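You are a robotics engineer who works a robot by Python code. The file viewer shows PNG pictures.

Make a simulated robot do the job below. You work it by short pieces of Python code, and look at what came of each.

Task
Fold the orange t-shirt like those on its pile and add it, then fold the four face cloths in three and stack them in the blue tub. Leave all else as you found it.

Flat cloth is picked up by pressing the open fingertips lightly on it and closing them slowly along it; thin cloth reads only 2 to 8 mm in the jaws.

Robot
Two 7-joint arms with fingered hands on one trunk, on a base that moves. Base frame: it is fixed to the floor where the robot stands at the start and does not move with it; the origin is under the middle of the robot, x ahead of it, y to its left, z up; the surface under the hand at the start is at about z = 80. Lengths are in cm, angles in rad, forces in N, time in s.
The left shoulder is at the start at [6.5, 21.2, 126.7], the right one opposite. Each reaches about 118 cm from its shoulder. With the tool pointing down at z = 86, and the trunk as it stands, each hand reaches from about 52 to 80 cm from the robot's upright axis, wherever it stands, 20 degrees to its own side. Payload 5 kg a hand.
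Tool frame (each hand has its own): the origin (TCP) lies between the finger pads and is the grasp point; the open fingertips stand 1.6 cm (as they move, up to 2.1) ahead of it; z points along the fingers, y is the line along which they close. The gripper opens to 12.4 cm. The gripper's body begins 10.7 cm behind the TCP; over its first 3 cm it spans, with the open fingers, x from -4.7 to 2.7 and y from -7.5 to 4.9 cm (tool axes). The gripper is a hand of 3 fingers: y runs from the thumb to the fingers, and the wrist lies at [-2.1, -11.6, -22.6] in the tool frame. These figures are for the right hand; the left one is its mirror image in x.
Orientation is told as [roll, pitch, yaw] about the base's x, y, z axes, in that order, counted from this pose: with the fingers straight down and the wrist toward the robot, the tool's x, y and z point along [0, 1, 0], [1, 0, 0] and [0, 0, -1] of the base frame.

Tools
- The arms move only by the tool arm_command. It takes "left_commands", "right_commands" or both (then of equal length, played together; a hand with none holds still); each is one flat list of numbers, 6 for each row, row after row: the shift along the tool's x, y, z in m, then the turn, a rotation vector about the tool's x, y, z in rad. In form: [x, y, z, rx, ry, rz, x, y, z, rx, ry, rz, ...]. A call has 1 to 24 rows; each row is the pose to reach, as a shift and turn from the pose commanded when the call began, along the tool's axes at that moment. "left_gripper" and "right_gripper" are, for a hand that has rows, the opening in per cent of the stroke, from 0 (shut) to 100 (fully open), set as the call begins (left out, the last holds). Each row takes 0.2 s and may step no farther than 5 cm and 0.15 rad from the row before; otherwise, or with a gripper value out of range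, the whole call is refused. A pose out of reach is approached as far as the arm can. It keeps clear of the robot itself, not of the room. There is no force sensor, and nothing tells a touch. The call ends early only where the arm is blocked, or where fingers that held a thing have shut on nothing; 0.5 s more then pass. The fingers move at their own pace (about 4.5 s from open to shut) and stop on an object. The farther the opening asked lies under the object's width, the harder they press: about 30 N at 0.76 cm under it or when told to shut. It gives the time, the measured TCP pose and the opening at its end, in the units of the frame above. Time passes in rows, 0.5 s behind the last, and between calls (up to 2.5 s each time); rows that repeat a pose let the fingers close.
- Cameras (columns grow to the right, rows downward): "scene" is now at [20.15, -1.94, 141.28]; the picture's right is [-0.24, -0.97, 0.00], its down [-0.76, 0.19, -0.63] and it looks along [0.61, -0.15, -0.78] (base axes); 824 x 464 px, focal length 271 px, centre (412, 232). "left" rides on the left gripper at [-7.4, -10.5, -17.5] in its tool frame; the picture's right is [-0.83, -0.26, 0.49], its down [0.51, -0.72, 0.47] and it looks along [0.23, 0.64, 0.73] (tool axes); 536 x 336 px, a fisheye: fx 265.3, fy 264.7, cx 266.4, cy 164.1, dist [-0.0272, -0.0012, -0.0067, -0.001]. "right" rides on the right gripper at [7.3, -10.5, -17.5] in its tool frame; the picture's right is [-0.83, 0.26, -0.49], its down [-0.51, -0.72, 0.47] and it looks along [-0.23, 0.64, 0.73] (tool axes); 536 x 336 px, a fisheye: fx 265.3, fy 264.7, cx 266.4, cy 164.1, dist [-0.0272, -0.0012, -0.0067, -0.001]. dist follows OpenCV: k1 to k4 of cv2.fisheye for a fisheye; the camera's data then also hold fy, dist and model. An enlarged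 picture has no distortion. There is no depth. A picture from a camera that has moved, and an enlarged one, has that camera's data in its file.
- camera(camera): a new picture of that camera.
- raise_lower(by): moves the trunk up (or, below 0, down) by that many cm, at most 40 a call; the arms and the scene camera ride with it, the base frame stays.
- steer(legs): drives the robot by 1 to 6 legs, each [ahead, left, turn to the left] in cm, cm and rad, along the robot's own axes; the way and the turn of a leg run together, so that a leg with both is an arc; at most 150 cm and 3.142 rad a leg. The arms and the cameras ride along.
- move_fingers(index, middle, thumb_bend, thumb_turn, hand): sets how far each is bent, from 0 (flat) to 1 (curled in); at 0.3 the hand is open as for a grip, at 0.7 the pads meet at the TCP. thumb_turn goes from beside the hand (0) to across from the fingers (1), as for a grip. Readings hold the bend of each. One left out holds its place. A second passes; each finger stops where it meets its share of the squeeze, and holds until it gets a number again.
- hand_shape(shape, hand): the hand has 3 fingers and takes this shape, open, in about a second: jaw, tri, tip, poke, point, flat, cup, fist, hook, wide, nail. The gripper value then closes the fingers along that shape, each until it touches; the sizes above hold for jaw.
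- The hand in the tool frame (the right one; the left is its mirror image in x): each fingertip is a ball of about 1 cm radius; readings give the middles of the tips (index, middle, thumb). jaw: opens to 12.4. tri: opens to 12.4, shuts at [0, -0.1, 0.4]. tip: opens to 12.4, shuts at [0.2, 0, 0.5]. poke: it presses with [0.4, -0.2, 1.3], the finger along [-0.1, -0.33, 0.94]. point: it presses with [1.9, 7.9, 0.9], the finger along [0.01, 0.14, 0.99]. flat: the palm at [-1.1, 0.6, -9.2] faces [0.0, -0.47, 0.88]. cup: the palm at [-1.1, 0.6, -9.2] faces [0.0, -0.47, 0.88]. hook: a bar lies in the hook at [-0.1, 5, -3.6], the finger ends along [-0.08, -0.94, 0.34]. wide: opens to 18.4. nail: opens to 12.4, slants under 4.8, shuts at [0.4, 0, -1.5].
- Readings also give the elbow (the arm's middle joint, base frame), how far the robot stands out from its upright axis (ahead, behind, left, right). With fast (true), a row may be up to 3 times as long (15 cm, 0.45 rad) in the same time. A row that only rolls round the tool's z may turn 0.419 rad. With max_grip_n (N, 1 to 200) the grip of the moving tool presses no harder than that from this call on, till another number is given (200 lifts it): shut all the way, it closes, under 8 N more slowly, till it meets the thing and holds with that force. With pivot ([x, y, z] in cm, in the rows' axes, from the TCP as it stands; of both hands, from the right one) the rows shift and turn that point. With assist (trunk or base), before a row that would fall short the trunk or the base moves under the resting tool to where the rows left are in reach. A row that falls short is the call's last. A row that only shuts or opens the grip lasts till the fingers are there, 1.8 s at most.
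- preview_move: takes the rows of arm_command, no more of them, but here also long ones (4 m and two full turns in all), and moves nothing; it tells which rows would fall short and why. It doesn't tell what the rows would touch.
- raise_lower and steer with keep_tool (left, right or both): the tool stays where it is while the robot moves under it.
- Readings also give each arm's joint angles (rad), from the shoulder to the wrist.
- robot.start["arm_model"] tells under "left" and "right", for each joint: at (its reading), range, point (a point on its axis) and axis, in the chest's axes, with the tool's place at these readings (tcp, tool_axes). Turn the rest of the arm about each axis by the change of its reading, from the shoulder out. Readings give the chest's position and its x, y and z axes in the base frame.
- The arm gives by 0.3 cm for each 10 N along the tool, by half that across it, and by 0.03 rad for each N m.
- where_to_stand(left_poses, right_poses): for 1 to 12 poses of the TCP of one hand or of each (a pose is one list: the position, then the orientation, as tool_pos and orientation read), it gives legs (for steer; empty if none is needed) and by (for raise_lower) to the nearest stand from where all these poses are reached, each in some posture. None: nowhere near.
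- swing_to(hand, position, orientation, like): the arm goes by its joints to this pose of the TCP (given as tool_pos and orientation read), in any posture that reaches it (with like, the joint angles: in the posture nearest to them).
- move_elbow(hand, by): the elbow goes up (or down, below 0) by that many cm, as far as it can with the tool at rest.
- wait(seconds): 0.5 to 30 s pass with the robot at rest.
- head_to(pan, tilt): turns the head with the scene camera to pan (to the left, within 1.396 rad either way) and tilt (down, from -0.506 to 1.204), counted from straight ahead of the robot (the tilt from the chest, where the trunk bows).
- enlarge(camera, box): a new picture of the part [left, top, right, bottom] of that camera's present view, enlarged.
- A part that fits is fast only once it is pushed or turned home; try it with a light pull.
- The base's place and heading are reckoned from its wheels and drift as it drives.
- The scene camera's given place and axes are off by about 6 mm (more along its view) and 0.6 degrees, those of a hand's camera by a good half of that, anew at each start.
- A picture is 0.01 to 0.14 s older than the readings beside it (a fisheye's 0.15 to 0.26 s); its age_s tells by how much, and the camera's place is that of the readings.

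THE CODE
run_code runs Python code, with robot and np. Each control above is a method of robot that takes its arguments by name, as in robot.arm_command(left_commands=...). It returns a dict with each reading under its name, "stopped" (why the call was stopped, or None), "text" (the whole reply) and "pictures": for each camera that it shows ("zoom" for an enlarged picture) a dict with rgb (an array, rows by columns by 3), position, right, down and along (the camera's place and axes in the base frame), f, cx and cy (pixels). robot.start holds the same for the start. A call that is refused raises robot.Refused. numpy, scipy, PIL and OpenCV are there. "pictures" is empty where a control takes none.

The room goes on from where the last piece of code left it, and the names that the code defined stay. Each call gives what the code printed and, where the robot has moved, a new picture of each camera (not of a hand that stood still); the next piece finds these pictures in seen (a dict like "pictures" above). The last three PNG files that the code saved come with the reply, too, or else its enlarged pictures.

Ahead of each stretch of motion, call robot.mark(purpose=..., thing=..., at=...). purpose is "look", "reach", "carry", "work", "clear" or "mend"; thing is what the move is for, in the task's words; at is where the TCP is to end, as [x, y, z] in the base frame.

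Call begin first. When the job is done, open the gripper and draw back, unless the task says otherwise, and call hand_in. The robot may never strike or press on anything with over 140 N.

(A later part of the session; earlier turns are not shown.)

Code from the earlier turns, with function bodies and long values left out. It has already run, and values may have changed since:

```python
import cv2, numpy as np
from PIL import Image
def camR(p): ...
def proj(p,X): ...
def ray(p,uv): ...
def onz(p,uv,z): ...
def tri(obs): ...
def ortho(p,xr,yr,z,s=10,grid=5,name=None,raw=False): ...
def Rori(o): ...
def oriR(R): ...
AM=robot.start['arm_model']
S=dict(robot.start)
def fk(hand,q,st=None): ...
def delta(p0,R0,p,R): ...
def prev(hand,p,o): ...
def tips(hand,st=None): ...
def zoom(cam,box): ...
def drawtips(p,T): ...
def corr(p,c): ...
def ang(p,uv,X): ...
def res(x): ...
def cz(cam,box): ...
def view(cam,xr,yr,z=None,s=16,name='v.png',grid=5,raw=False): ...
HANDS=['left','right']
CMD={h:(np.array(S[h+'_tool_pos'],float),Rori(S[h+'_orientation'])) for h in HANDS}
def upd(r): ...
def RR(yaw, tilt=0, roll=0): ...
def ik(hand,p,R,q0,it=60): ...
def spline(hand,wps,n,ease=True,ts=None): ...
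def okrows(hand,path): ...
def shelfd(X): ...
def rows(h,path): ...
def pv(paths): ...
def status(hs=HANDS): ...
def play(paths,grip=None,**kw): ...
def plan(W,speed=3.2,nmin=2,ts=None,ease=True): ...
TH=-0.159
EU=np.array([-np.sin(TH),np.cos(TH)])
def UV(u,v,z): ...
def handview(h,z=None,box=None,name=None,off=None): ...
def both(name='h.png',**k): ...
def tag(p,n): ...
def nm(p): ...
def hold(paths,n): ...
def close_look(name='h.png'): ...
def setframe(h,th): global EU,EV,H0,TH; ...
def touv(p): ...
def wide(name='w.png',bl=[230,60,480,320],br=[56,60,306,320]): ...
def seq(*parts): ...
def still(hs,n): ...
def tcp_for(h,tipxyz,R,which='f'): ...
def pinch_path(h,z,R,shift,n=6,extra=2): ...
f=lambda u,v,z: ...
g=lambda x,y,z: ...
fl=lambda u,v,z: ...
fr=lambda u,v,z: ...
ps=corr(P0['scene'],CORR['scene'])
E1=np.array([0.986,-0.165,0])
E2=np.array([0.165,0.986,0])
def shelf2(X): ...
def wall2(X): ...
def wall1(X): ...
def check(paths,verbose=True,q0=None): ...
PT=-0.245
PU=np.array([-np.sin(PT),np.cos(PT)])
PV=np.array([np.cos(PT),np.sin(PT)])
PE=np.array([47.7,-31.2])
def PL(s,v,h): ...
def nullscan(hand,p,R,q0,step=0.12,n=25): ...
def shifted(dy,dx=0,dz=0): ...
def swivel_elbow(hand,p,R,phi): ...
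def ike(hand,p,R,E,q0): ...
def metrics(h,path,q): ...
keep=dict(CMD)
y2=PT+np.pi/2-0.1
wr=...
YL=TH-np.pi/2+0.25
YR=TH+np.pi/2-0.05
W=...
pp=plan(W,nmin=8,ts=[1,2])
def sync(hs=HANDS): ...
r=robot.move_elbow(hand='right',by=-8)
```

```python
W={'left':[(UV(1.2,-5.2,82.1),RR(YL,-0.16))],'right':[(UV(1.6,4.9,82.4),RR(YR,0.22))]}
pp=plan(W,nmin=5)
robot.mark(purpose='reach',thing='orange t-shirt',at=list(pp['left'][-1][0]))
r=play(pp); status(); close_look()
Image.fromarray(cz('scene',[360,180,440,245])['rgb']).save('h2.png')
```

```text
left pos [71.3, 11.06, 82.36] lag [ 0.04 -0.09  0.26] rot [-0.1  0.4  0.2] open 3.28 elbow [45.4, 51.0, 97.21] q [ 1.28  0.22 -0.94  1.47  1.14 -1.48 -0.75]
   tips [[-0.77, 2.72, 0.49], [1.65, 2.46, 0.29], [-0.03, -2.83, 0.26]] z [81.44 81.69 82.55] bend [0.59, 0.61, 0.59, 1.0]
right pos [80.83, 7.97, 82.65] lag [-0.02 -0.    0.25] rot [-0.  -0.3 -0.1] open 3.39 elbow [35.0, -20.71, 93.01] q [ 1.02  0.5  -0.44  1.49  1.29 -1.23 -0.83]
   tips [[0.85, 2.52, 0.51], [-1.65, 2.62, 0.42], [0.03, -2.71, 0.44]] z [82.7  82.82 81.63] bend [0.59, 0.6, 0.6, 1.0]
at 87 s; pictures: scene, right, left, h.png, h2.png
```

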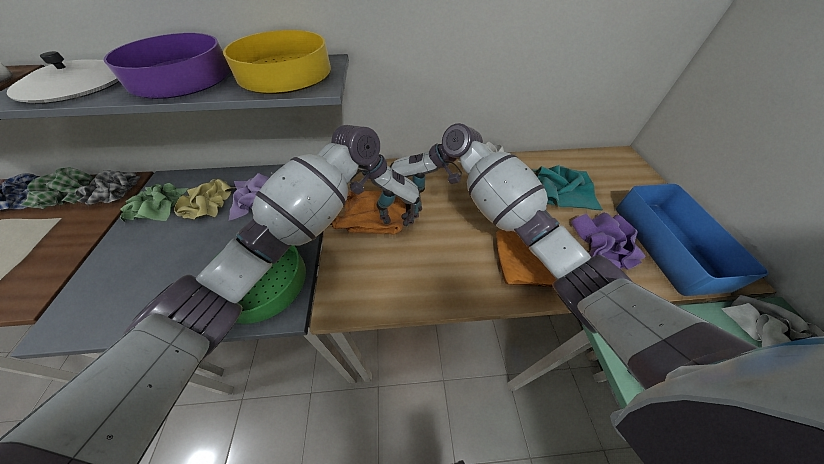

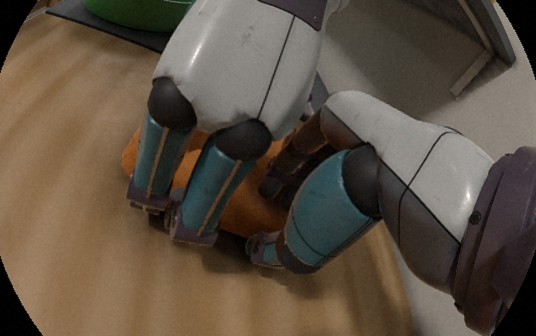

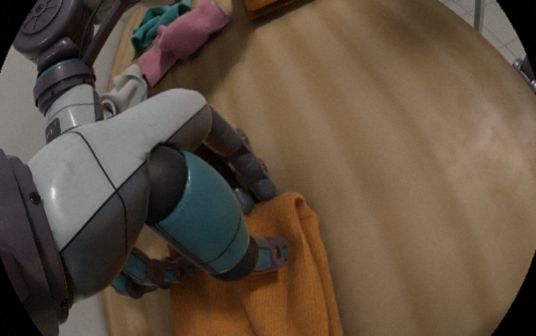

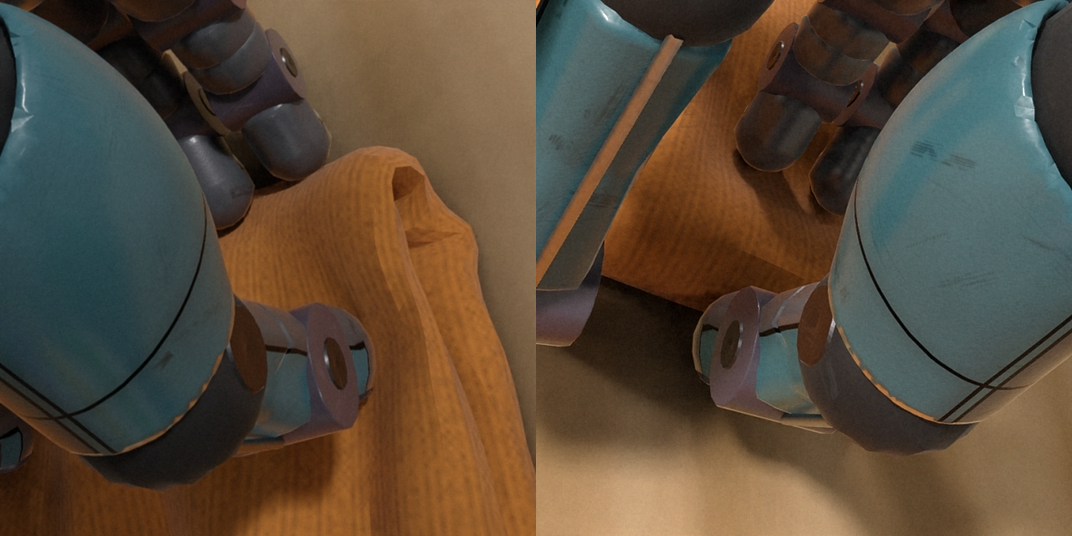

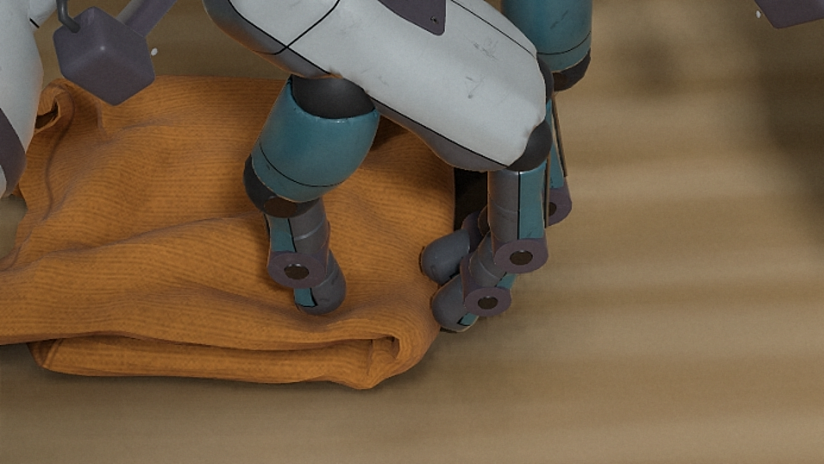

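```python
pp={'left':pinch_path('left',82.15,RR(YL,-0.16),EU*0.6,n=6),'right':pinch_path('right',82.45,RR(YR,0.22),EU*0.6,n=6)}
r=play(pp,grip={'left':0,'right':0}); status()
W={'left':[(UV(1.8,-5.5,88),RR(YL,-0.1))],'right':[(UV(2.2,4.7,88.3),RR(YR,0.22))]}
pp=plan(W,nmin=6)
robot.mark(purpose='carry',thing='orange t-shirt',at=list(PL(18,-5.2,2.5)))
r=play(pp); status(); close_look()
Image.fromarray(cz('scene',[330,170,440,245])['rgb']).save('h2.png')
Image.fromarray(cz('right',[100,110,320,320])['rgb']).save('h3.png')
```

```text
left pos [71.44, 11.57, 82.36] lag [-0.03 -0.15  0.21] rot [-0.   0.2  0.2] open 0.0 elbow [45.39, 51.2, 97.28] q [ 1.29  0.23 -0.93  1.47  1.14 -1.48 -0.76]
   tips [[-0.64, 0.36, 0.54], [1.57, 0.39, 0.44], [0.15, -1.53, 0.33]] z [81.77 81.87 82.28] bend [0.7, 0.71, 0.67, 1.0]
right pos [80.99, 8.58, 82.74] lag [-0.07  0.05  0.29] rot [-0.2 -0.3 -0.1] open 0.0 elbow [35.2, -20.41, 92.9] q [ 1.02  0.49 -0.45  1.48  1.28 -1.23 -0.83]
   tips [[0.99, 0.3, 0.5], [-1.71, 0.58, 0.52], [-0.05, -1.86, 0.47]] z [82.32 82.37 81.87] bend [0.7, 0.71, 0.67, 1.0]
left pos [71.2, 11.79, 88.02] lag [ 0.01 -0.03  0.02] rot [-0.   0.6  0.3] open 0.0 elbow [46.0, 52.19, 98.41] q [ 1.31  0.25 -0.88  1.54  1.2  -1.52 -0.72]
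   tips [[-0.9, 0.4, 0.47], [1.57, 0.49, 0.5], [0.14, -1.33, 0.27]] z [87.51 87.48 87.88] bend [0.7, 0.71, 0.68, 1.0]
right pos [80.89, 8.66, 88.34] lag [0.02 0.06 0.04] rot [ 0.  -0.3  0.1] open 0.0 elbow [36.49, -21.21, 94.5] q [ 1.07  0.51 -0.44  1.55  1.29 -1.28 -0.74]
   tips [[0.85, 0.45, 0.51], [-1.71, 0.58, 0.52], [0.06, -1.74, 0.39]] z [87.94 87.96 87.58] bend [0.7, 0.71, 0.67, 1.0]
at 91 s; pictures: scene, right, left, h.png, h2.png, h3.png
```

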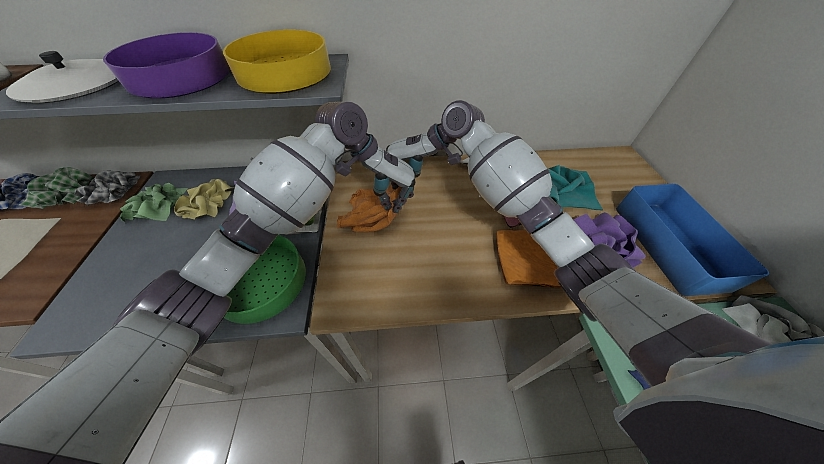

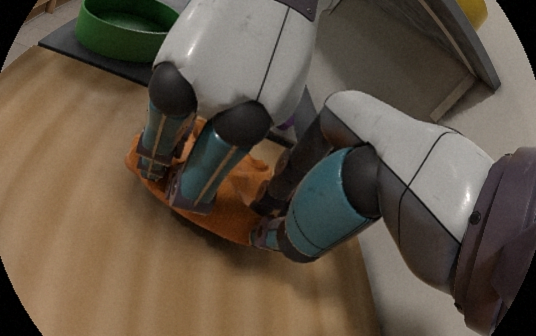

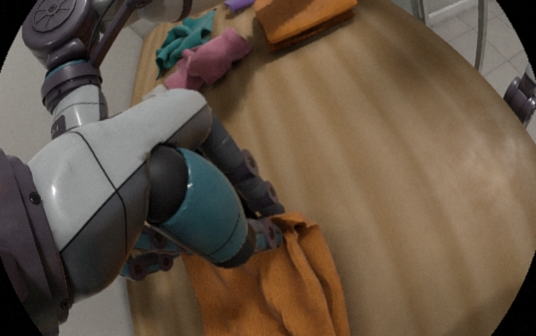

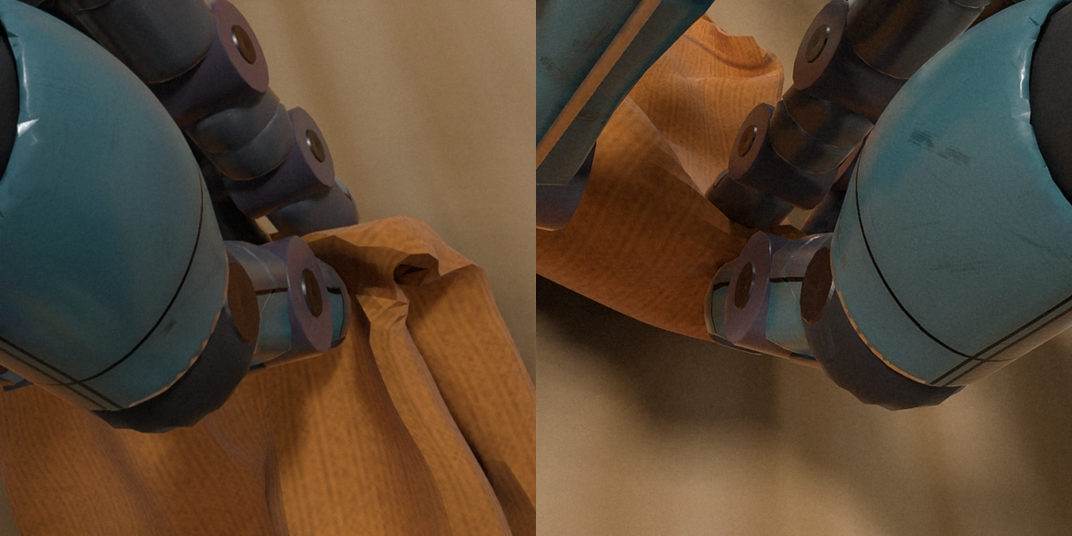

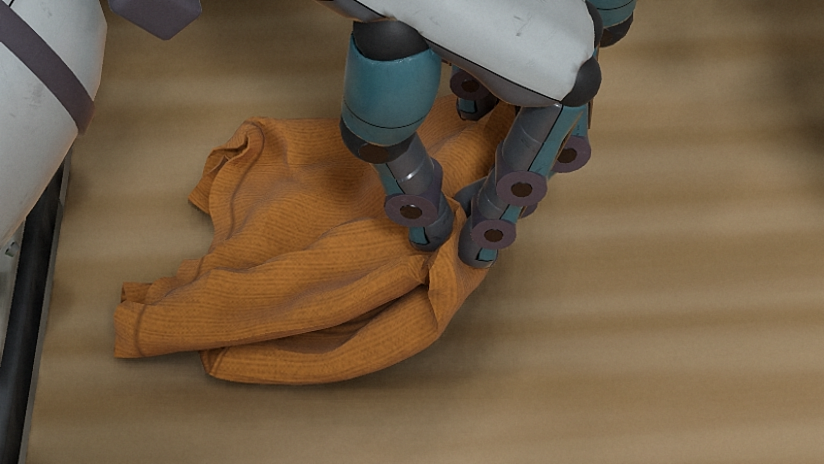

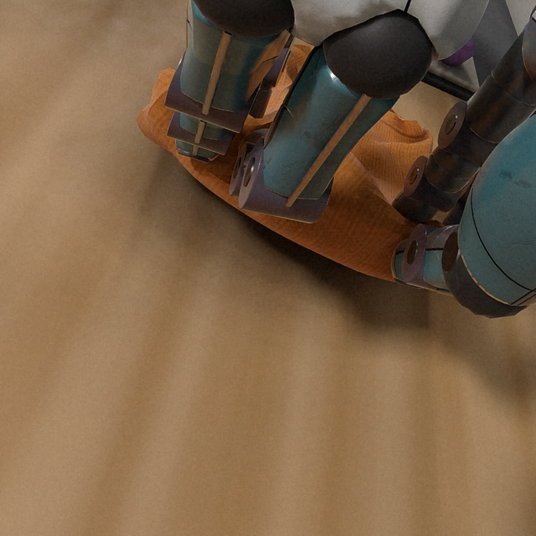

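```python
YL2=PT-np.pi/2+0.3; y2=PT+np.pi/2-0.1
W={'left':[(UV(-1,-8.5,96),RR(YL,0.05)),(UV(-7,-15,103),RR(YL,0.2)),(PL(15,-5.0,22.5),RR(YL2,0.25))],
   'right':[(UV(-0.6,1.7,96.3),RR(YR,0.25)),(UV(-6.6,-4.8,103.3),RR(YR,0.28)),(PL(15,5.2,22.8),RR(y2,0.3))]}
pp=plan(W,nmin=18,ts=[1,2.2,4.4]); Q=check(pp); t=pv(pp); print(t); assert 'every row' in t
r=play(pp); status()
Image.fromarray(cz('scene',[420,120,640,320])['rgb']).save('h2.png')
wide(bl=[200,100,450,336],br=[86,100,336,336])
```

```text
left ikerr 0.001 elbow z>95.8 shelfL 3.1 shelfR 51.3 wall 25.3 margin j2 0.29 q [ 1.27 -0.11 -0.99  1.96  0.88 -1.43  0.04] elbow [44.7  35.04 96.45] wrist [ 47.69   1.46 125.18]
right ikerr 0.001 elbow z>94.8 shelfL 19.3 shelfR 7.4 wall 18.5 margin j6 0.44 q [ 0.55  0.96  0.33  1.97  1.87 -1.56 -0.79] elbow [ 15.18 -39.11 100.88] wrist [ 52.4  -35.31 124.62]
arm gap 1.9
every row is in reach
left pos [46.51, -15.49, 106.22] lag [ 0.02 -0.05  0.02] rot [ 0.4 -0.4  0.1] open 0.0 elbow [48.9, 38.6, 101.49] q [ 1.41 -0.03 -1.1   1.96  0.97 -1.29  0.14]
   tips [[-0.9, 0.4, 0.47], [1.57, 0.49, 0.5], [0.14, -1.33, 0.27]] z [105.87 105.85 105.63] bend [0.7, 0.71, 0.68, 1.0]
right pos [56.38, -17.85, 106.62] lag [-0.    0.06  0.12] rot [-0.2 -0.3  0.1] open 0.0 elbow [15.29, -38.89, 100.59] q [ 0.56  0.95  0.33  1.97  1.87 -1.57 -0.79]
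   tips [[0.85, 0.45, 0.51], [-1.71, 0.58, 0.52], [0.06, -1.74, 0.39]] z [106.26 106.3  105.73] bend [0.7, 0.71, 0.67, 1.0]
at 96 s; pictures: scene, right, left, h2.png, w.png
```

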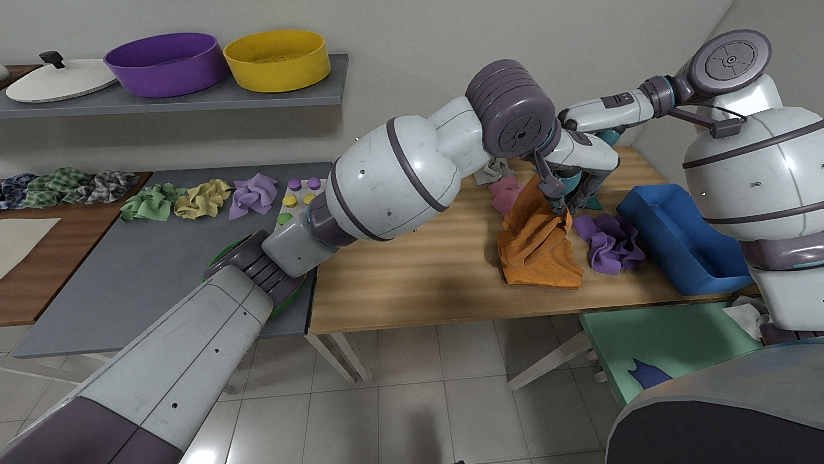

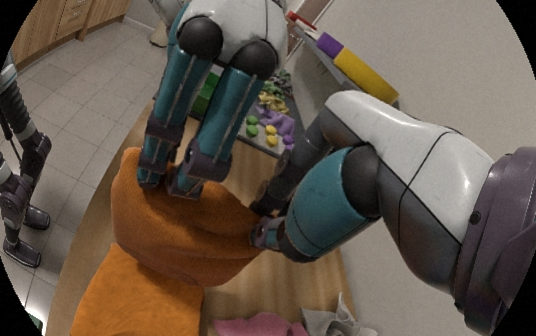

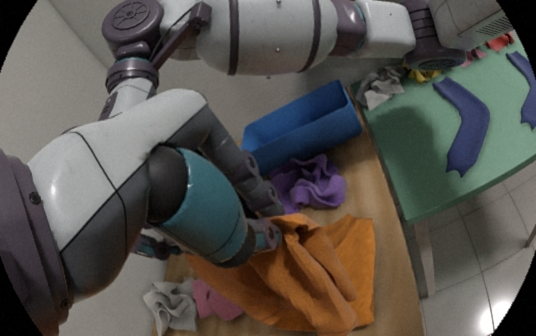

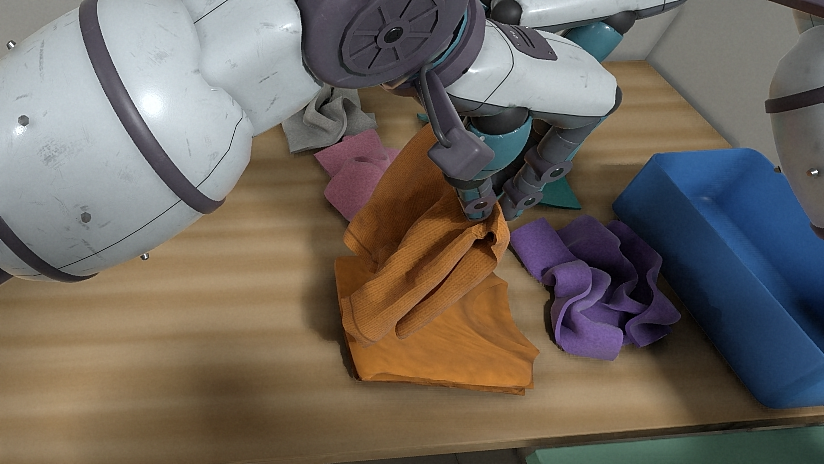

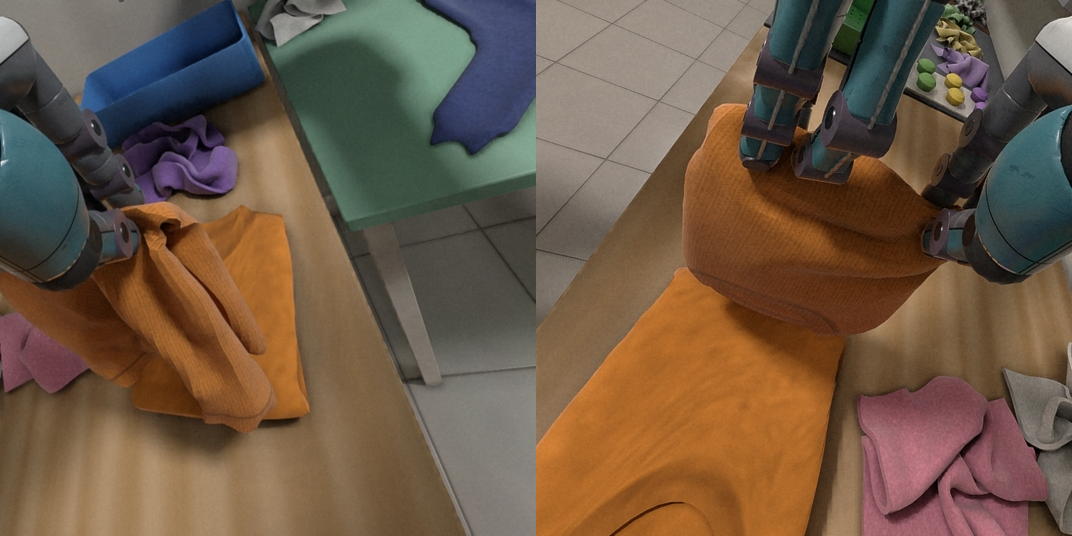

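```python
qs=cz('scene',[485,195,585,275]); ql=cz('left',[240,190,400,336]); qr=cz('right',[95,150,275,310])
Image.fromarray(qs['rgb']).save('h2.png'); Image.fromarray(np.hstack([ql['rgb'],qr['rgb']])).save('w.png')
```

```text
at 97 s; pictures: h2.png, w.png
```

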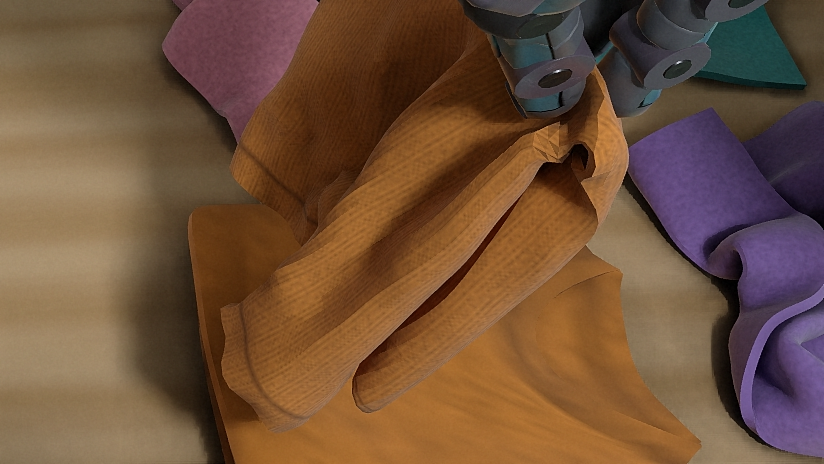

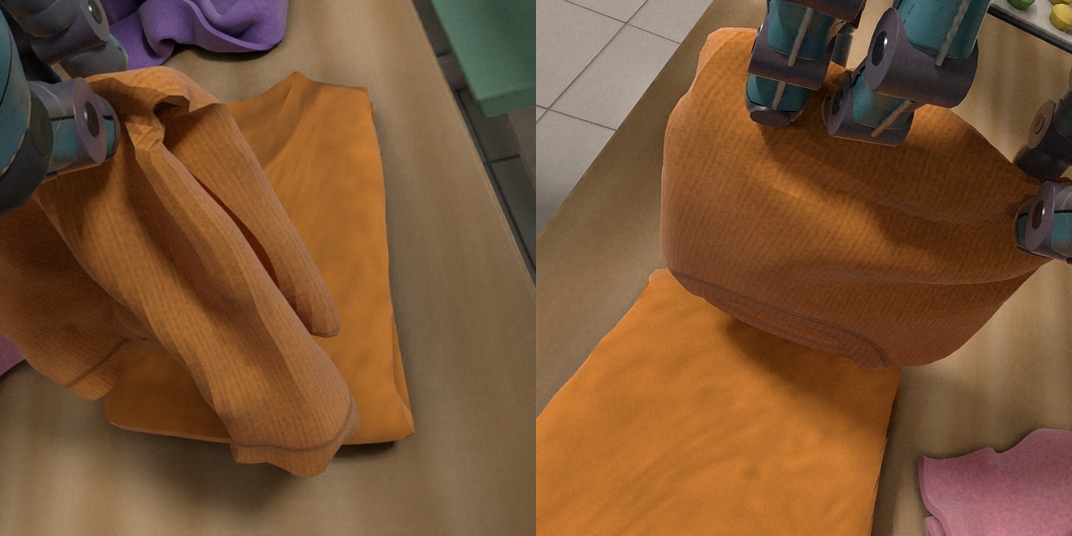

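```python
def sp(X): d=X[:2]-PE; return np.array([d@PU,d@PV,X[2]-83.7])
for k,o in {'shoulderN':[(qs,(366,411)),(ql,(333,336))],'hemN':[(qs,(282,431)),(ql,(312,476))],'hemNseam':[(qs,(221,308)),(ql,(236,462))],'hemF':[(qs,(232,170)),(ql,(15,358))],'pileTipN':[(qs,(702,446)),(ql,(296,71))],'pileFL':[(qs,(192,210)),(ql,(108,422))]}.items():
    X,e=tri(o); print(k,X,e,sp(X))
```

```text
shoulderN [ 44.4  -12.09  91.94] [0.1, 0.1] [17.74 -7.84  8.24]
hemN [46.24 -9.26 90.05] [1.0, 1.0] [20.93 -6.73  6.35]
hemNseam [49.69 -9.16 91.73] [0.47, 0.47] [21.87 -3.41  8.03]
hemF [ 67.04 -21.24  78.75] [1.1, 1.1] [14.35 16.35 -4.95]
pileTipN [ 42.06 -27.27  87.23] [0.0, 0.0] [ 2.45 -6.43  3.53]
pileFL [ 58.49 -13.76  85.48] [0.61, 0.61] [19.54  6.23  1.78]
at 97 s; pictures: none, as the robot has not moved
```

```python
sh=[(6,22.5),(-1.8,22),(-0.8,20.0),(2.0,18.0),(6,14.8),(11,10.3),(15.5,6),(18.6,3.2)]
tl=[0.28,0.3,0.3,0.3,0.3,0.33,0.36,0.4]; tr=[0.32,0.35,0.33,0.28,0.2,0.1,0.0,-0.08]
W={'left':[(PL(s,-5.0,h_),RR(YL2,a)) for (s,h_),a in zip(sh,tl)],'right':[(PL(s,5.3,h_+0.35),RR(y2,a)) for (s,h_),a in zip(sh,tr)]}
pp=plan(W,nmin=24,ts=[1.5,3.3,4.6,5.5,6.6,7.9,9.2,10.4]); Q=check(pp); t=pv(pp); print(t,len(pp['left']))
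```

```text
left ikerr 0.001 elbow z>91.8 shelfL 28.4 shelfR 35.6 wall 41.6 margin j2 0.08 q [ 1.16  0.21 -1.26  1.93  0.87 -0.84 -0.08] elbow [40.67 49.72 91.84] wrist [ 48.41   7.59 103.16]
right ikerr 0.001 elbow z>97.3 shelfL 43.8 shelfR 1.6 wall 20.5 margin j6 0.21 q [ 0.54  0.89 -0.02  1.99  1.39 -1.54 -0.8 ] elbow [ 15.6  -36.43  97.27] wrist [ 56.06 -24.33 110.66]
arm gap 3.9
every row is in reach 24
at 97 s; pictures: scene
```

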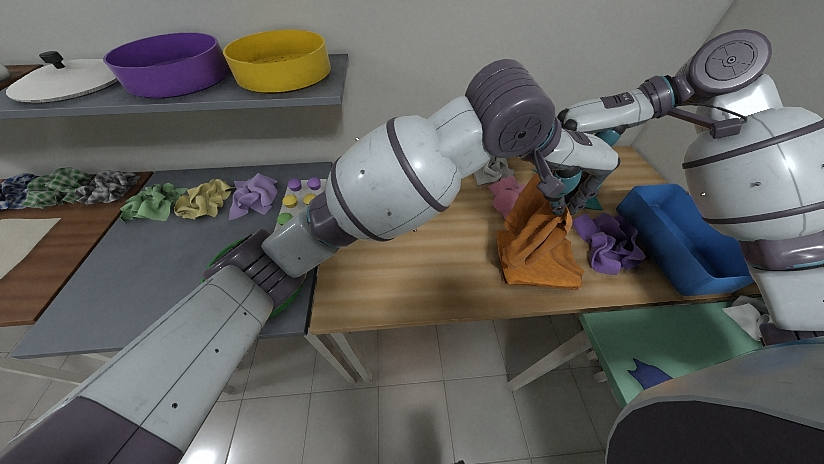

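```python
qw=cz('left',[250,0,536,150]); Image.fromarray(qw['rgb']).resize((1072,1072),Image.BICUBIC).save('h.png')
uv=proj(qw,np.array([onz(ps,(779,261),z) for z in (105,110,113.5,118)])); print(uv*2)
p,R=CMD['right']
for E in [[19,-35,97],[21,-32,95]]:
    q,e,EE=ike('right',p,R,np.array(E),S['right_joint angles']); print(EE,q); check({'right':pp['right']},q0={'right':q})
```

```text
[[139.72 741.13]
 [151.93 693.14]
 [164.15 645.09]
 [188.1  550.89]]
[ 18.29 -35.05  96.35] [ 0.63  0.82  0.38  1.97  1.78 -1.72 -0.75]
right ikerr 0.001 elbow z>92.9 shelfL 43.8 shelfR 4.3 wall 20.6 margin j6 0.10 q [ 0.55  0.76  0.08  1.99  1.31 -1.68 -0.83] elbow [ 16.27 -32.35  92.89] wrist [ 56.06 -24.33 110.66]
[ 20.47 -32.27  94.06] [ 0.68  0.73  0.41  1.97  1.72 -1.82 -0.73]
right ikerr 0.001 elbow z>90.8 shelfL 43.8 shelfR 5.3 wall 20.6 margin j6 0.03 q [ 0.56  0.69  0.12  1.99  1.26 -1.75 -0.85] elbow [ 16.86 -29.88  90.77] wrist [ 56.06 -24.33 110.66]
at 97 s; pictures: h.png
```

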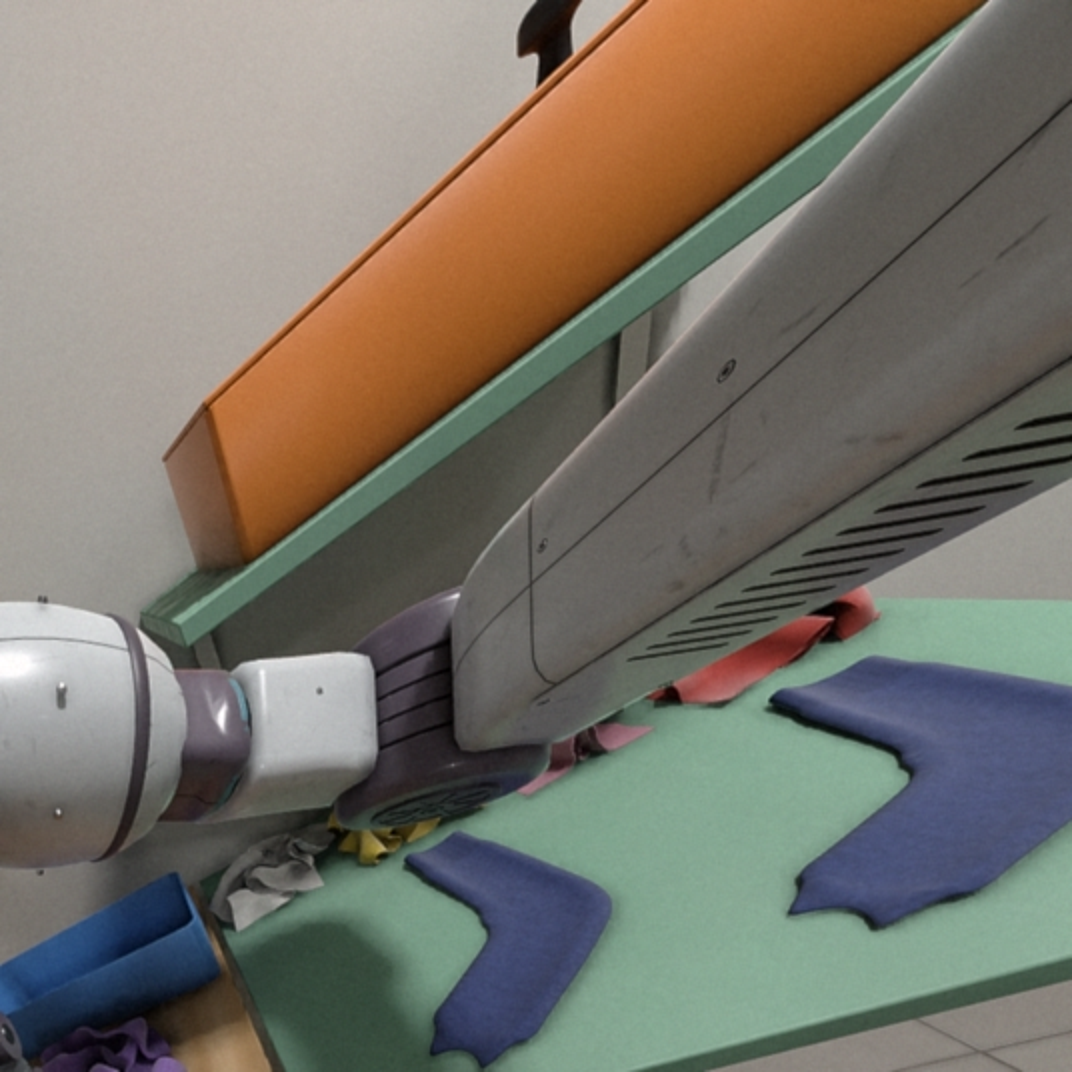

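```python
print(tri([(ps,(779,261)),(qw,(90,311))]))
def shelf2(X):
    d=X-np.array([25.2,-49.8,0]); return np.linalg.norm([max(0,d@E1),max(0,d@E2),max(0,111-X[2],X[2]-125)])
robot.mark(purpose='carry',thing='orange t-shirt',at=list(PL(18.6,-5,3.2)))
r=robot.move_elbow(hand='right',by=-4.5); upd(r); print(r['stopped'],S['right_elbow'],S['right_joint angles'])
Q=check(pp); t=pv(pp); print(t); assert 'every row' in t
r=play(pp); status()
view('scene',(36,68),(-40,-2),z=85,s=22,grid=2,name='v2.png')
wide(bl=[200,0,450,250],br=[0,130,300,336])
```

```text
(array([ 24.9 , -48.66, 114.71]), [0.36, 0.36])
None [18.71, -34.5, 95.92] [0.642, 0.801, 0.384, 1.974, 1.765, -1.74, -0.744]
left ikerr 0.001 elbow z>91.9 shelfL 28.4 shelfR 34.8 wall 41.6 margin j2 0.09 q [ 1.15  0.21 -1.26  1.92  0.87 -0.84 -0.09] elbow [40.58 49.72 91.92] wrist [ 48.41   7.59 103.16]
right ikerr 0.001 elbow z>92.4 shelfL 43.8 shelfR 4.0 wall 20.6 margin j6 0.08 q [ 0.55  0.74  0.09  1.99  1.3  -1.69 -0.83] elbow [ 16.37 -31.79  92.43] wrist [ 56.06 -24.33 110.66]
arm gap 3.9
every row is in reach
STOPPED stopped in row 9 (right hand): the arm was blocked; the commanded pose is now the measured one
time_s: 100.7
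left_tool_pos: [43.21, -28.8, 106.17]
left_orientation: [-0.002, -0.286, -1.518]
left_opening: 0.0
left_shape: jaw
left_bend: [0.7, 0.71, 0.68, 1.0]
left_fingertips: [[-0.9, 0.4, 0.47], [1.57, 0.49, 0.5], [0.14, -1.33, 0.27]]
left_joint angles: [1.836, -0.175, -1.491, 1.723, 1.037, -0.841, 0.487]
left_elbow: [54.3, 31.49, 119.31]
right_tool_pos: [53.17, -31.03, 106.6]
right_orientation: [-0.002, -0.331, 1.223]
right_opening: 0.0
right_shape: jaw
right_bend: [0.7, 0.71, 0.67, 1.0]
right_fingertips: [[0.85, 0.45, 0.51], [-1.71, 0.58, 0.52], [0.06, -1.74, 0.39]]
right_joint angles: [0.431, 0.984, 0.565, 1.759, 1.965, -1.74, -0.995]
right_elbow: [11.59, -40.09, 101.81]
left joints allow a turn about the tool's z of: [1.396, -1.222]
right joints allow a turn about the tool's z of: [2.967, -1.396]
trunk travel left (down, up): [-45.9, 10.4]
robot x, y, heading: [1.89, 21.83, -0.002]
stands out: [60.0, 26.0, 29.0, 80.0]
chest position: [6.62, 22.09, 127.54]
chest axes: [[0.9082, 0.0025, -0.4186], [-0.0034, 1.0, -0.0013], [0.4186, 0.0026, 0.9082]]
head pan, tilt: [-0.246, 0.894]
stopped in row 9 (right hand): the arm was blocked; the commanded pose is now the measured one
Traceback (most recent call last):
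  File "code55", line 8, in <module>
    r=play(pp); status()
  File "code10", line 81, in play
    print('STOPPED',r['stopped']); print(r['text']); raise RuntimeError('stopped')
                                                     ^^^^^^^^^^^^^^^^^^^^^^^^^^^^^
RuntimeError: stopped
at 101 s; pictures: scene, right, left
```

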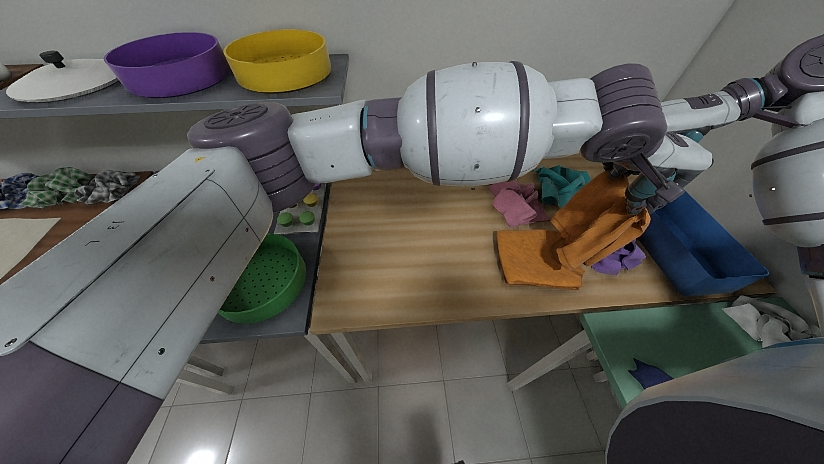

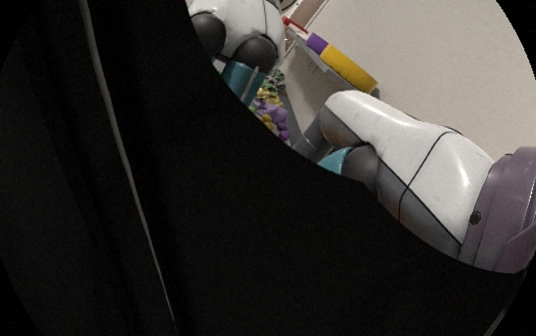

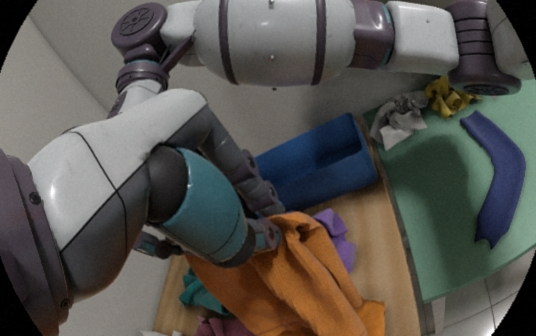

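```python
sync()
qw2=cz('left',[250,0,536,150]); Image.fromarray(qw2['rgb']).resize((1072,1072),Image.BICUBIC).save('h.png')
print('box corner',tri([(qw,(104,202)),(qw,(104.01,202))])[0] if False else '')
AM['left']['range'][5]=[-1.76,1.76]; AM['right']['range'][5]=[-1.76,1.76]; AM['left']['range'][1][0]=-0.19; AM['right']['range'][1][0]=-0.19
CH0=list(S['chest position'])
def fore(h,p,R,q):
    q,e=ik(h,p,R,q); P=fk(h,q)[2]
    return min(shelf2(P[3]+(P[5]-P[3])*a) for a in np.linspace(0,1,21)),P[3],e
for dx,dy in [(0,0),(6,0),(6,4),(8,2),(0,8)]:
    shifted(dy,dx); print(dx,dy,[fore('right',PL(s,5.3,h_),RR(y2,0.33),S['right_joint angles']) for s,h_ in [(1.4,22.8),(-1.8,22.3),(-1.5,20.5)]], fore('left',PL(-1.8,-5,22),RR(YL2,0.3),S['left_joint angles'])[1:])
shifted(0)
```

```text
box corner 
0 0 [(np.float64(6.272381450368783), array([ 11.61, -40.11, 102.07]), np.float64(3.044883589894431e-05)), (np.float64(4.200350893311203), array([ 10.13, -41.19, 103.81]), np.float64(1.491681479770797e-05)), (np.float64(4.644663091433886), array([  9.99, -40.53, 102.63]), np.float64(2.6411223125916843e-05))] (array([ 54.29,  31.55, 119.25]), np.float64(0.1730986484457989))
6 0 [(np.float64(6.3439542013891055), array([ 11.74, -40.02, 101.89]), np.float64(0.00012604723156085942)), (np.float64(4.328895548369654), array([ 10.18, -40.98, 103.78]), np.float64(0.0007504288975813267)), (np.float64(4.780916793598592), array([ 10.07, -40.3 , 102.59]), np.float64(0.00044820129314891114))] (array([ 60.33,  31.55, 119.49]), np.float64(0.2469011405815018))
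6 4 [(np.float64(7.632395636695977), array([ 10.85, -37.52, 104.68]), np.float64(0.0008489816021868191)), (np.float64(5.486866400837809), array([  9.58, -38.44, 106.82]), np.float64(1.215497660776511e-05)), (np.float64(5.9361103549385055), array([  9.54, -37.83, 105.54]), np.float64(9.052308685082963e-06))] (array([ 60.3 ,  35.55, 119.26]), np.float64(0.25809990257512383))
8 2 [(np.float64(7.097623256888132), array([ 11.26, -38.64, 103.35]), np.float64(3.1816576449909896e-06)), (np.float64(4.968962460407079), array([  9.82, -39.54, 105.44]), np.float64(1.9677126555166054e-05)), (np.float64(5.419215581819197), array([  9.75, -38.89, 104.21]), np.float64(1.8650953021124757e-05))] (array([ 61.07,  33.54, 113.79]), np.float64(0.19927144418196407))
0 8 [(np.float64(8.77701513774979), array([ 10.23, -35.11, 107.76]), np.float64(0.0006177174524854207)), (np.float64(6.714880008183798), array([  9.26, -36.03, 109.99]), np.float64(1.4303678707827261e-05)), (np.float64(7.101843504156005), array([  9.28, -35.5 , 108.63]), np.float64(1.1160946212748784e-05))] (array([ 54.3 ,  39.55, 119.26]), np.float64(0.31859414950363996))
at 103 s; pictures: h.png
```

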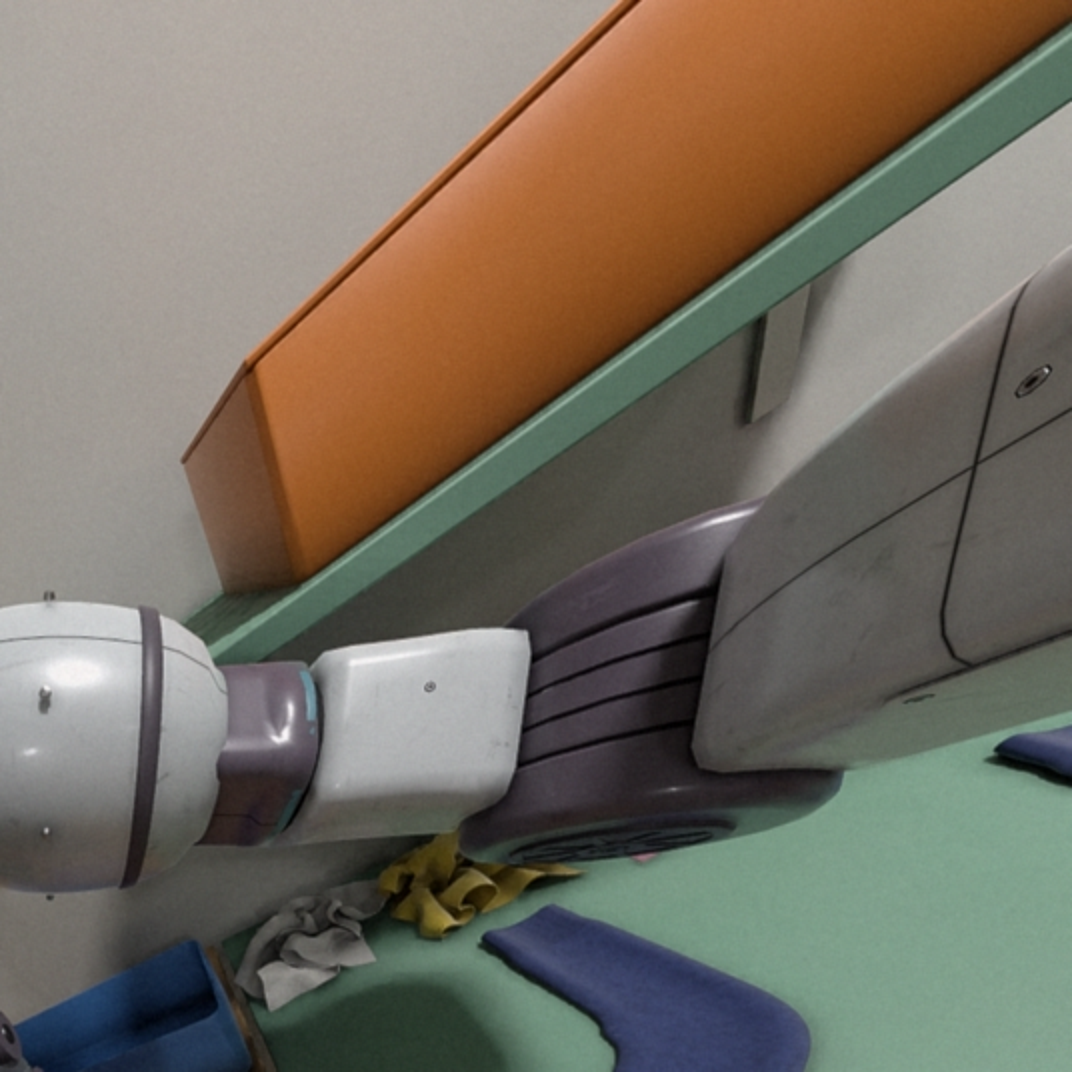

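```python
AM['left']['range'][1][0]=-0.4; AM['right']['range'][1][0]=-0.4
for yw in [1.22,1.0,0.8,0.6]:
    for tl_ in [0.2,0.35,0.5]:
        p=PL(-1.5,5.3,21.5);R=RR(yw,tl_); q=np.array(S['right_joint angles'])
        q,e=ik('right',p,R,q); P=fk('right',q)[2]; ball=P[5]+(P[3]-P[5])*0.3
        print(yw,tl_,'fore %.1f ball %.1f'%(min(shelf2(P[3]+(P[5]-P[3])*a) for a in np.linspace(0,1,21)),shelf2(ball)),P[3],P[5],q[5].round(2),'cam',p+R@np.array([7.3,-10.5,-17.5]))
print(PL(-1.5,-5,21.2),PL(-1.5,-5,21.2)+RR(YL2,0.3)@np.array([0,2,-10]),PL(-1.5,-5,21.2)+RR(YL2,0.3)@np.array([2,-11.6,-22.6]))
```

```text
1.22 0.2 fore 4.9 ball 12.4 [ 10.16 -41.9  105.17] [ 49.04 -49.54 125.  ] -1.74 cam [ 40.89 -44.36 120.27]
1.22 0.35 fore 4.5 ball 11.6 [ 10.14 -40.56 102.69] [ 48.09 -52.15 122.41] -1.74 cam [ 40.17 -46.33 118.04]
1.22 0.5 fore 4.6 ball 10.9 [ 10.19 -39.21 100.5 ] [ 47.26 -54.37 119.44] -1.74 cam [ 39.57 -47.96 115.52]
1.0 0.2 fore 5.8 ball 10.1 [  8.55 -40.34 102.26] [ 45.72 -48.41 125.  ] -1.67 cam [ 38.9  -41.58 120.27]
1.0 0.35 fore 5.3 ball 8.7 [  8.38 -38.51  99.4 ] [ 44.21 -50.75 122.41] -1.66 cam [ 37.76 -43.35 118.04]
1.0 0.5 fore 5.2 ball 7.6 [  8.46 -36.56  96.78] [ 42.92 -52.73 119.45] -1.65 cam [ 36.82 -44.81 115.52]
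0.8 0.2 fore 6.3 ball 8.5 [  6.2  -39.71 101.33] [ 42.98 -46.78 125.  ] -1.57 cam [ 37.65 -38.73 120.27]
0.8 0.35 fore 5.8 ball 6.9 [  5.79 -37.45  98.07] [ 41.04 -48.78 122.41] -1.54 cam [ 36.19 -40.24 118.04]
0.8 0.5 fore 5.4 ball 5.8 [  5.91 -34.91  94.94] [ 39.4  -50.47 119.44] -1.53 cam [ 34.98 -41.48 115.52]
0.6 0.2 fore 7.5 ball 8.3 [  4.37 -38.83 100.19] [ 40.62 -44.64 125.  ] -1.49 cam [ 36.99 -35.69 120.27]
0.6 0.35 fore 7.1 ball 7.1 [  3.68 -36.16  96.68] [ 38.32 -46.21 122.41] -1.45 cam [ 35.26 -36.87 118.04]
0.6 0.5 fore 6.6 ball 6.7 [  3.64 -33.12  93.29] [ 36.37 -47.54 119.44] -1.42 cam [ 33.83 -37.86 115.52]
[ 42.49 -31.44 104.9 ] [ 42.43 -30.4  115.04] [ 43.51 -13.6  123.06]
at 103 s; pictures: none, as the robot has not moved
```

```python
sh=[(0.6,21.8),(-0.6,20.2),(1.8,18.0),(6,14.8),(11,10.3),(15.5,6),(18.6,3.2)]
tl=[0.3,0.3,0.3,0.3,0.33,0.36,0.4]; tr=[0.16,0.1,0.1,0.1,0.06,0.0,-0.05]; yr=[1.0,0.9,0.92,1.0,1.08,1.15,1.2]
W={'left':[(PL(s,-5.0,h_),RR(YL2,a)) for (s,h_),a in zip(sh,tl)],'right':[(PL(s,5.3,h_+0.35),RR(y_,a)) for (s,h_),a,y_ in zip(sh,tr,yr)]}
pp=plan(W,nmin=22,ts=[1.2,2.3,3.3,4.4,5.7,7,8.2]); Q=check(pp); t=pv(pp); print(t,len(pp['left']))
q=np.array(S['right_joint angles'])
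for p,R in pp['right']:
    q,e=ik('right',p,R,q); P=fk('right',q)[2]
    print('fore %.1f ball %.1f elbow %.1f'%(min(shelf2(P[3]+(P[5]-P[3])*a) for a in np.linspace(0,1,21)),shelf2(P[5]+(P[3]-P[5])*0.3),shelf2(P[3])),P[3],q[5].round(2))
```

```text
left ikerr 0.001 elbow z>106.5 shelfL 26.2 shelfR 36.1 wall 42.9 margin j2 0.20 q [ 1.57  0.25 -1.67  1.92  0.77 -0.52  0.39] elbow [ 51.06  51.69 106.49] wrist [ 48.42   7.59 103.16]
right ikerr 0.001 elbow z>98.1 shelfL 44.5 shelfR 1.3 wall 23.2 margin j6 0.04 q [ 0.52  0.92 -0.01  1.99  1.42 -1.48 -0.79] elbow [ 14.74 -37.09  98.14] wrist [ 55.56 -24.94 110.35]
arm gap 3.4
every row is in reach 22
fore 6.4 ball 12.7 elbow 11.5 [ 11.24 -40.13 102.07] -1.72
fore 6.5 ball 12.4 elbow 11.2 [ 10.82 -40.26 102.24] -1.71
fore 6.5 ball 12.1 elbow 10.9 [ 10.35 -40.41 102.45] -1.69
fore 6.7 ball 11.9 elbow 10.6 [  9.84 -40.57 102.69] -1.68
fore 6.8 ball 11.7 elbow 10.2 [  9.28 -40.75 102.97] -1.66
fore 6.7 ball 11.4 elbow 10.2 [  8.88 -40.73 102.94] -1.65
fore 6.7 ball 11.1 elbow 10.3 [  8.39 -40.67 102.82] -1.64
fore 7.0 ball 11.1 elbow 10.5 [  8.05 -40.51 102.56] -1.63
fore 7.7 ball 11.9 elbow 11.1 [  8.05 -40.22 102.06] -1.61
fore 8.6 ball 13.1 elbow 11.7 [  8.18 -39.91 101.55] -1.59
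fore 9.8 ball 14.6 elbow 12.3 [  8.56 -39.6  101.06] -1.57
fore 11.0 ball 16.3 elbow 12.9 [  9.04 -39.35 100.66] -1.54
fore 12.1 ball 18.1 elbow 13.3 [  9.64 -39.14 100.36] -1.52
fore 13.1 ball 19.8 elbow 13.8 [ 10.32 -38.89 100.03] -1.5
fore 13.9 ball 21.5 elbow 14.2 [ 11.09 -38.67  99.76] -1.49
fore 14.6 ball 23.1 elbow 14.7 [ 11.87 -38.39  99.45] -1.48
fore 15.1 ball 24.4 elbow 15.1 [ 12.59 -38.13  99.16] -1.48
fore 15.6 ball 25.5 elbow 15.6 [ 13.15 -37.87  98.89] -1.47
fore 15.9 ball 26.3 elbow 15.9 [ 13.63 -37.63  98.65] -1.47
fore 16.3 ball 27.1 elbow 16.3 [ 14.05 -37.43  98.45] -1.48
fore 16.6 ball 27.7 elbow 16.6 [ 14.41 -37.25  98.28] -1.48
fore 16.8 ball 28.2 elbow 16.8 [ 14.74 -37.09  98.14] -1.48
at 106 s; pictures: scene
```

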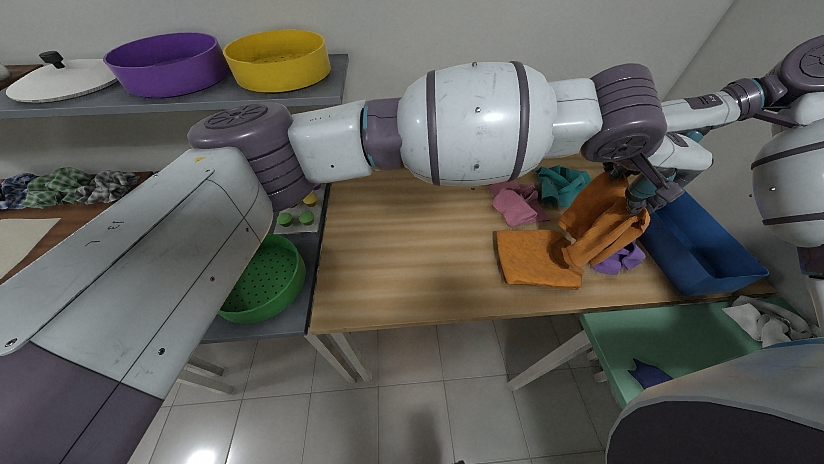

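```python
robot.mark(purpose='carry',thing='orange t-shirt',at=list(PL(18.6,-5,3.2)))
r=play(pp); status()
view('scene',(36,68),(-40,-2),z=85,s=22,grid=2,name='v2.png')
wide(bl=[200,0,450,250],br=[0,130,300,336])
```

```text
STOPPED stopped in row 5 (right hand): the arm was blocked; the commanded pose is now the measured one
time_s: 107.3
left_tool_pos: [43.61, -28.75, 106.03]
left_orientation: [-0.002, -0.295, -1.517]
left_opening: 0.0
left_shape: jaw
left_bend: [0.7, 0.71, 0.68, 1.0]
left_fingertips: [[-0.9, 0.4, 0.47], [1.57, 0.49, 0.5], [0.14, -1.33, 0.27]]
left_joint angles: [1.873, -0.171, -1.529, 1.724, 1.037, -0.792, 0.525]
left_elbow: [54.6, 31.69, 121.09]
right_tool_pos: [53.5, -31.03, 106.06]
right_orientation: [0.01, -0.244, 1.108]
right_opening: 0.0
right_shape: jaw
right_bend: [0.7, 0.71, 0.67, 1.0]
right_fingertips: [[0.85, 0.45, 0.51], [-1.63, 0.59, 0.49], [0.06, -1.74, 0.39]]
right_joint angles: [0.379, 0.993, 0.599, 1.824, 1.869, -1.693, -0.899]
right_elbow: [10.49, -40.29, 102.31]
left joints allow a turn about the tool's z of: [1.396, -1.222]
right joints allow a turn about the tool's z of: [2.793, -1.396]
trunk travel left (down, up): [-46.0, 10.3]
robot x, y, heading: [1.93, 21.86, -0.0]
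stands out: [61.0, 26.0, 29.0, 79.0]
chest position: [6.97, 22.23, 127.67]
chest axes: [[0.9081, 0.0038, -0.4188], [-0.0051, 1.0, -0.0021], [0.4188, 0.0041, 0.9081]]
head pan, tilt: [-0.246, 0.894]
stopped in row 5 (right hand): the arm was blocked; the commanded pose is now the measured one
Traceback (most recent call last):
  File "code59", line 3, in <module>
    r=play(pp); status()
  File "code10", line 81, in play
    print('STOPPED',r['stopped']); print(r['text']); raise RuntimeError('stopped')
                                                     ^^^^^^^^^^^^^^^^^^^^^^^^^^^^^
RuntimeError: stopped
at 107 s; pictures: scene, right
```

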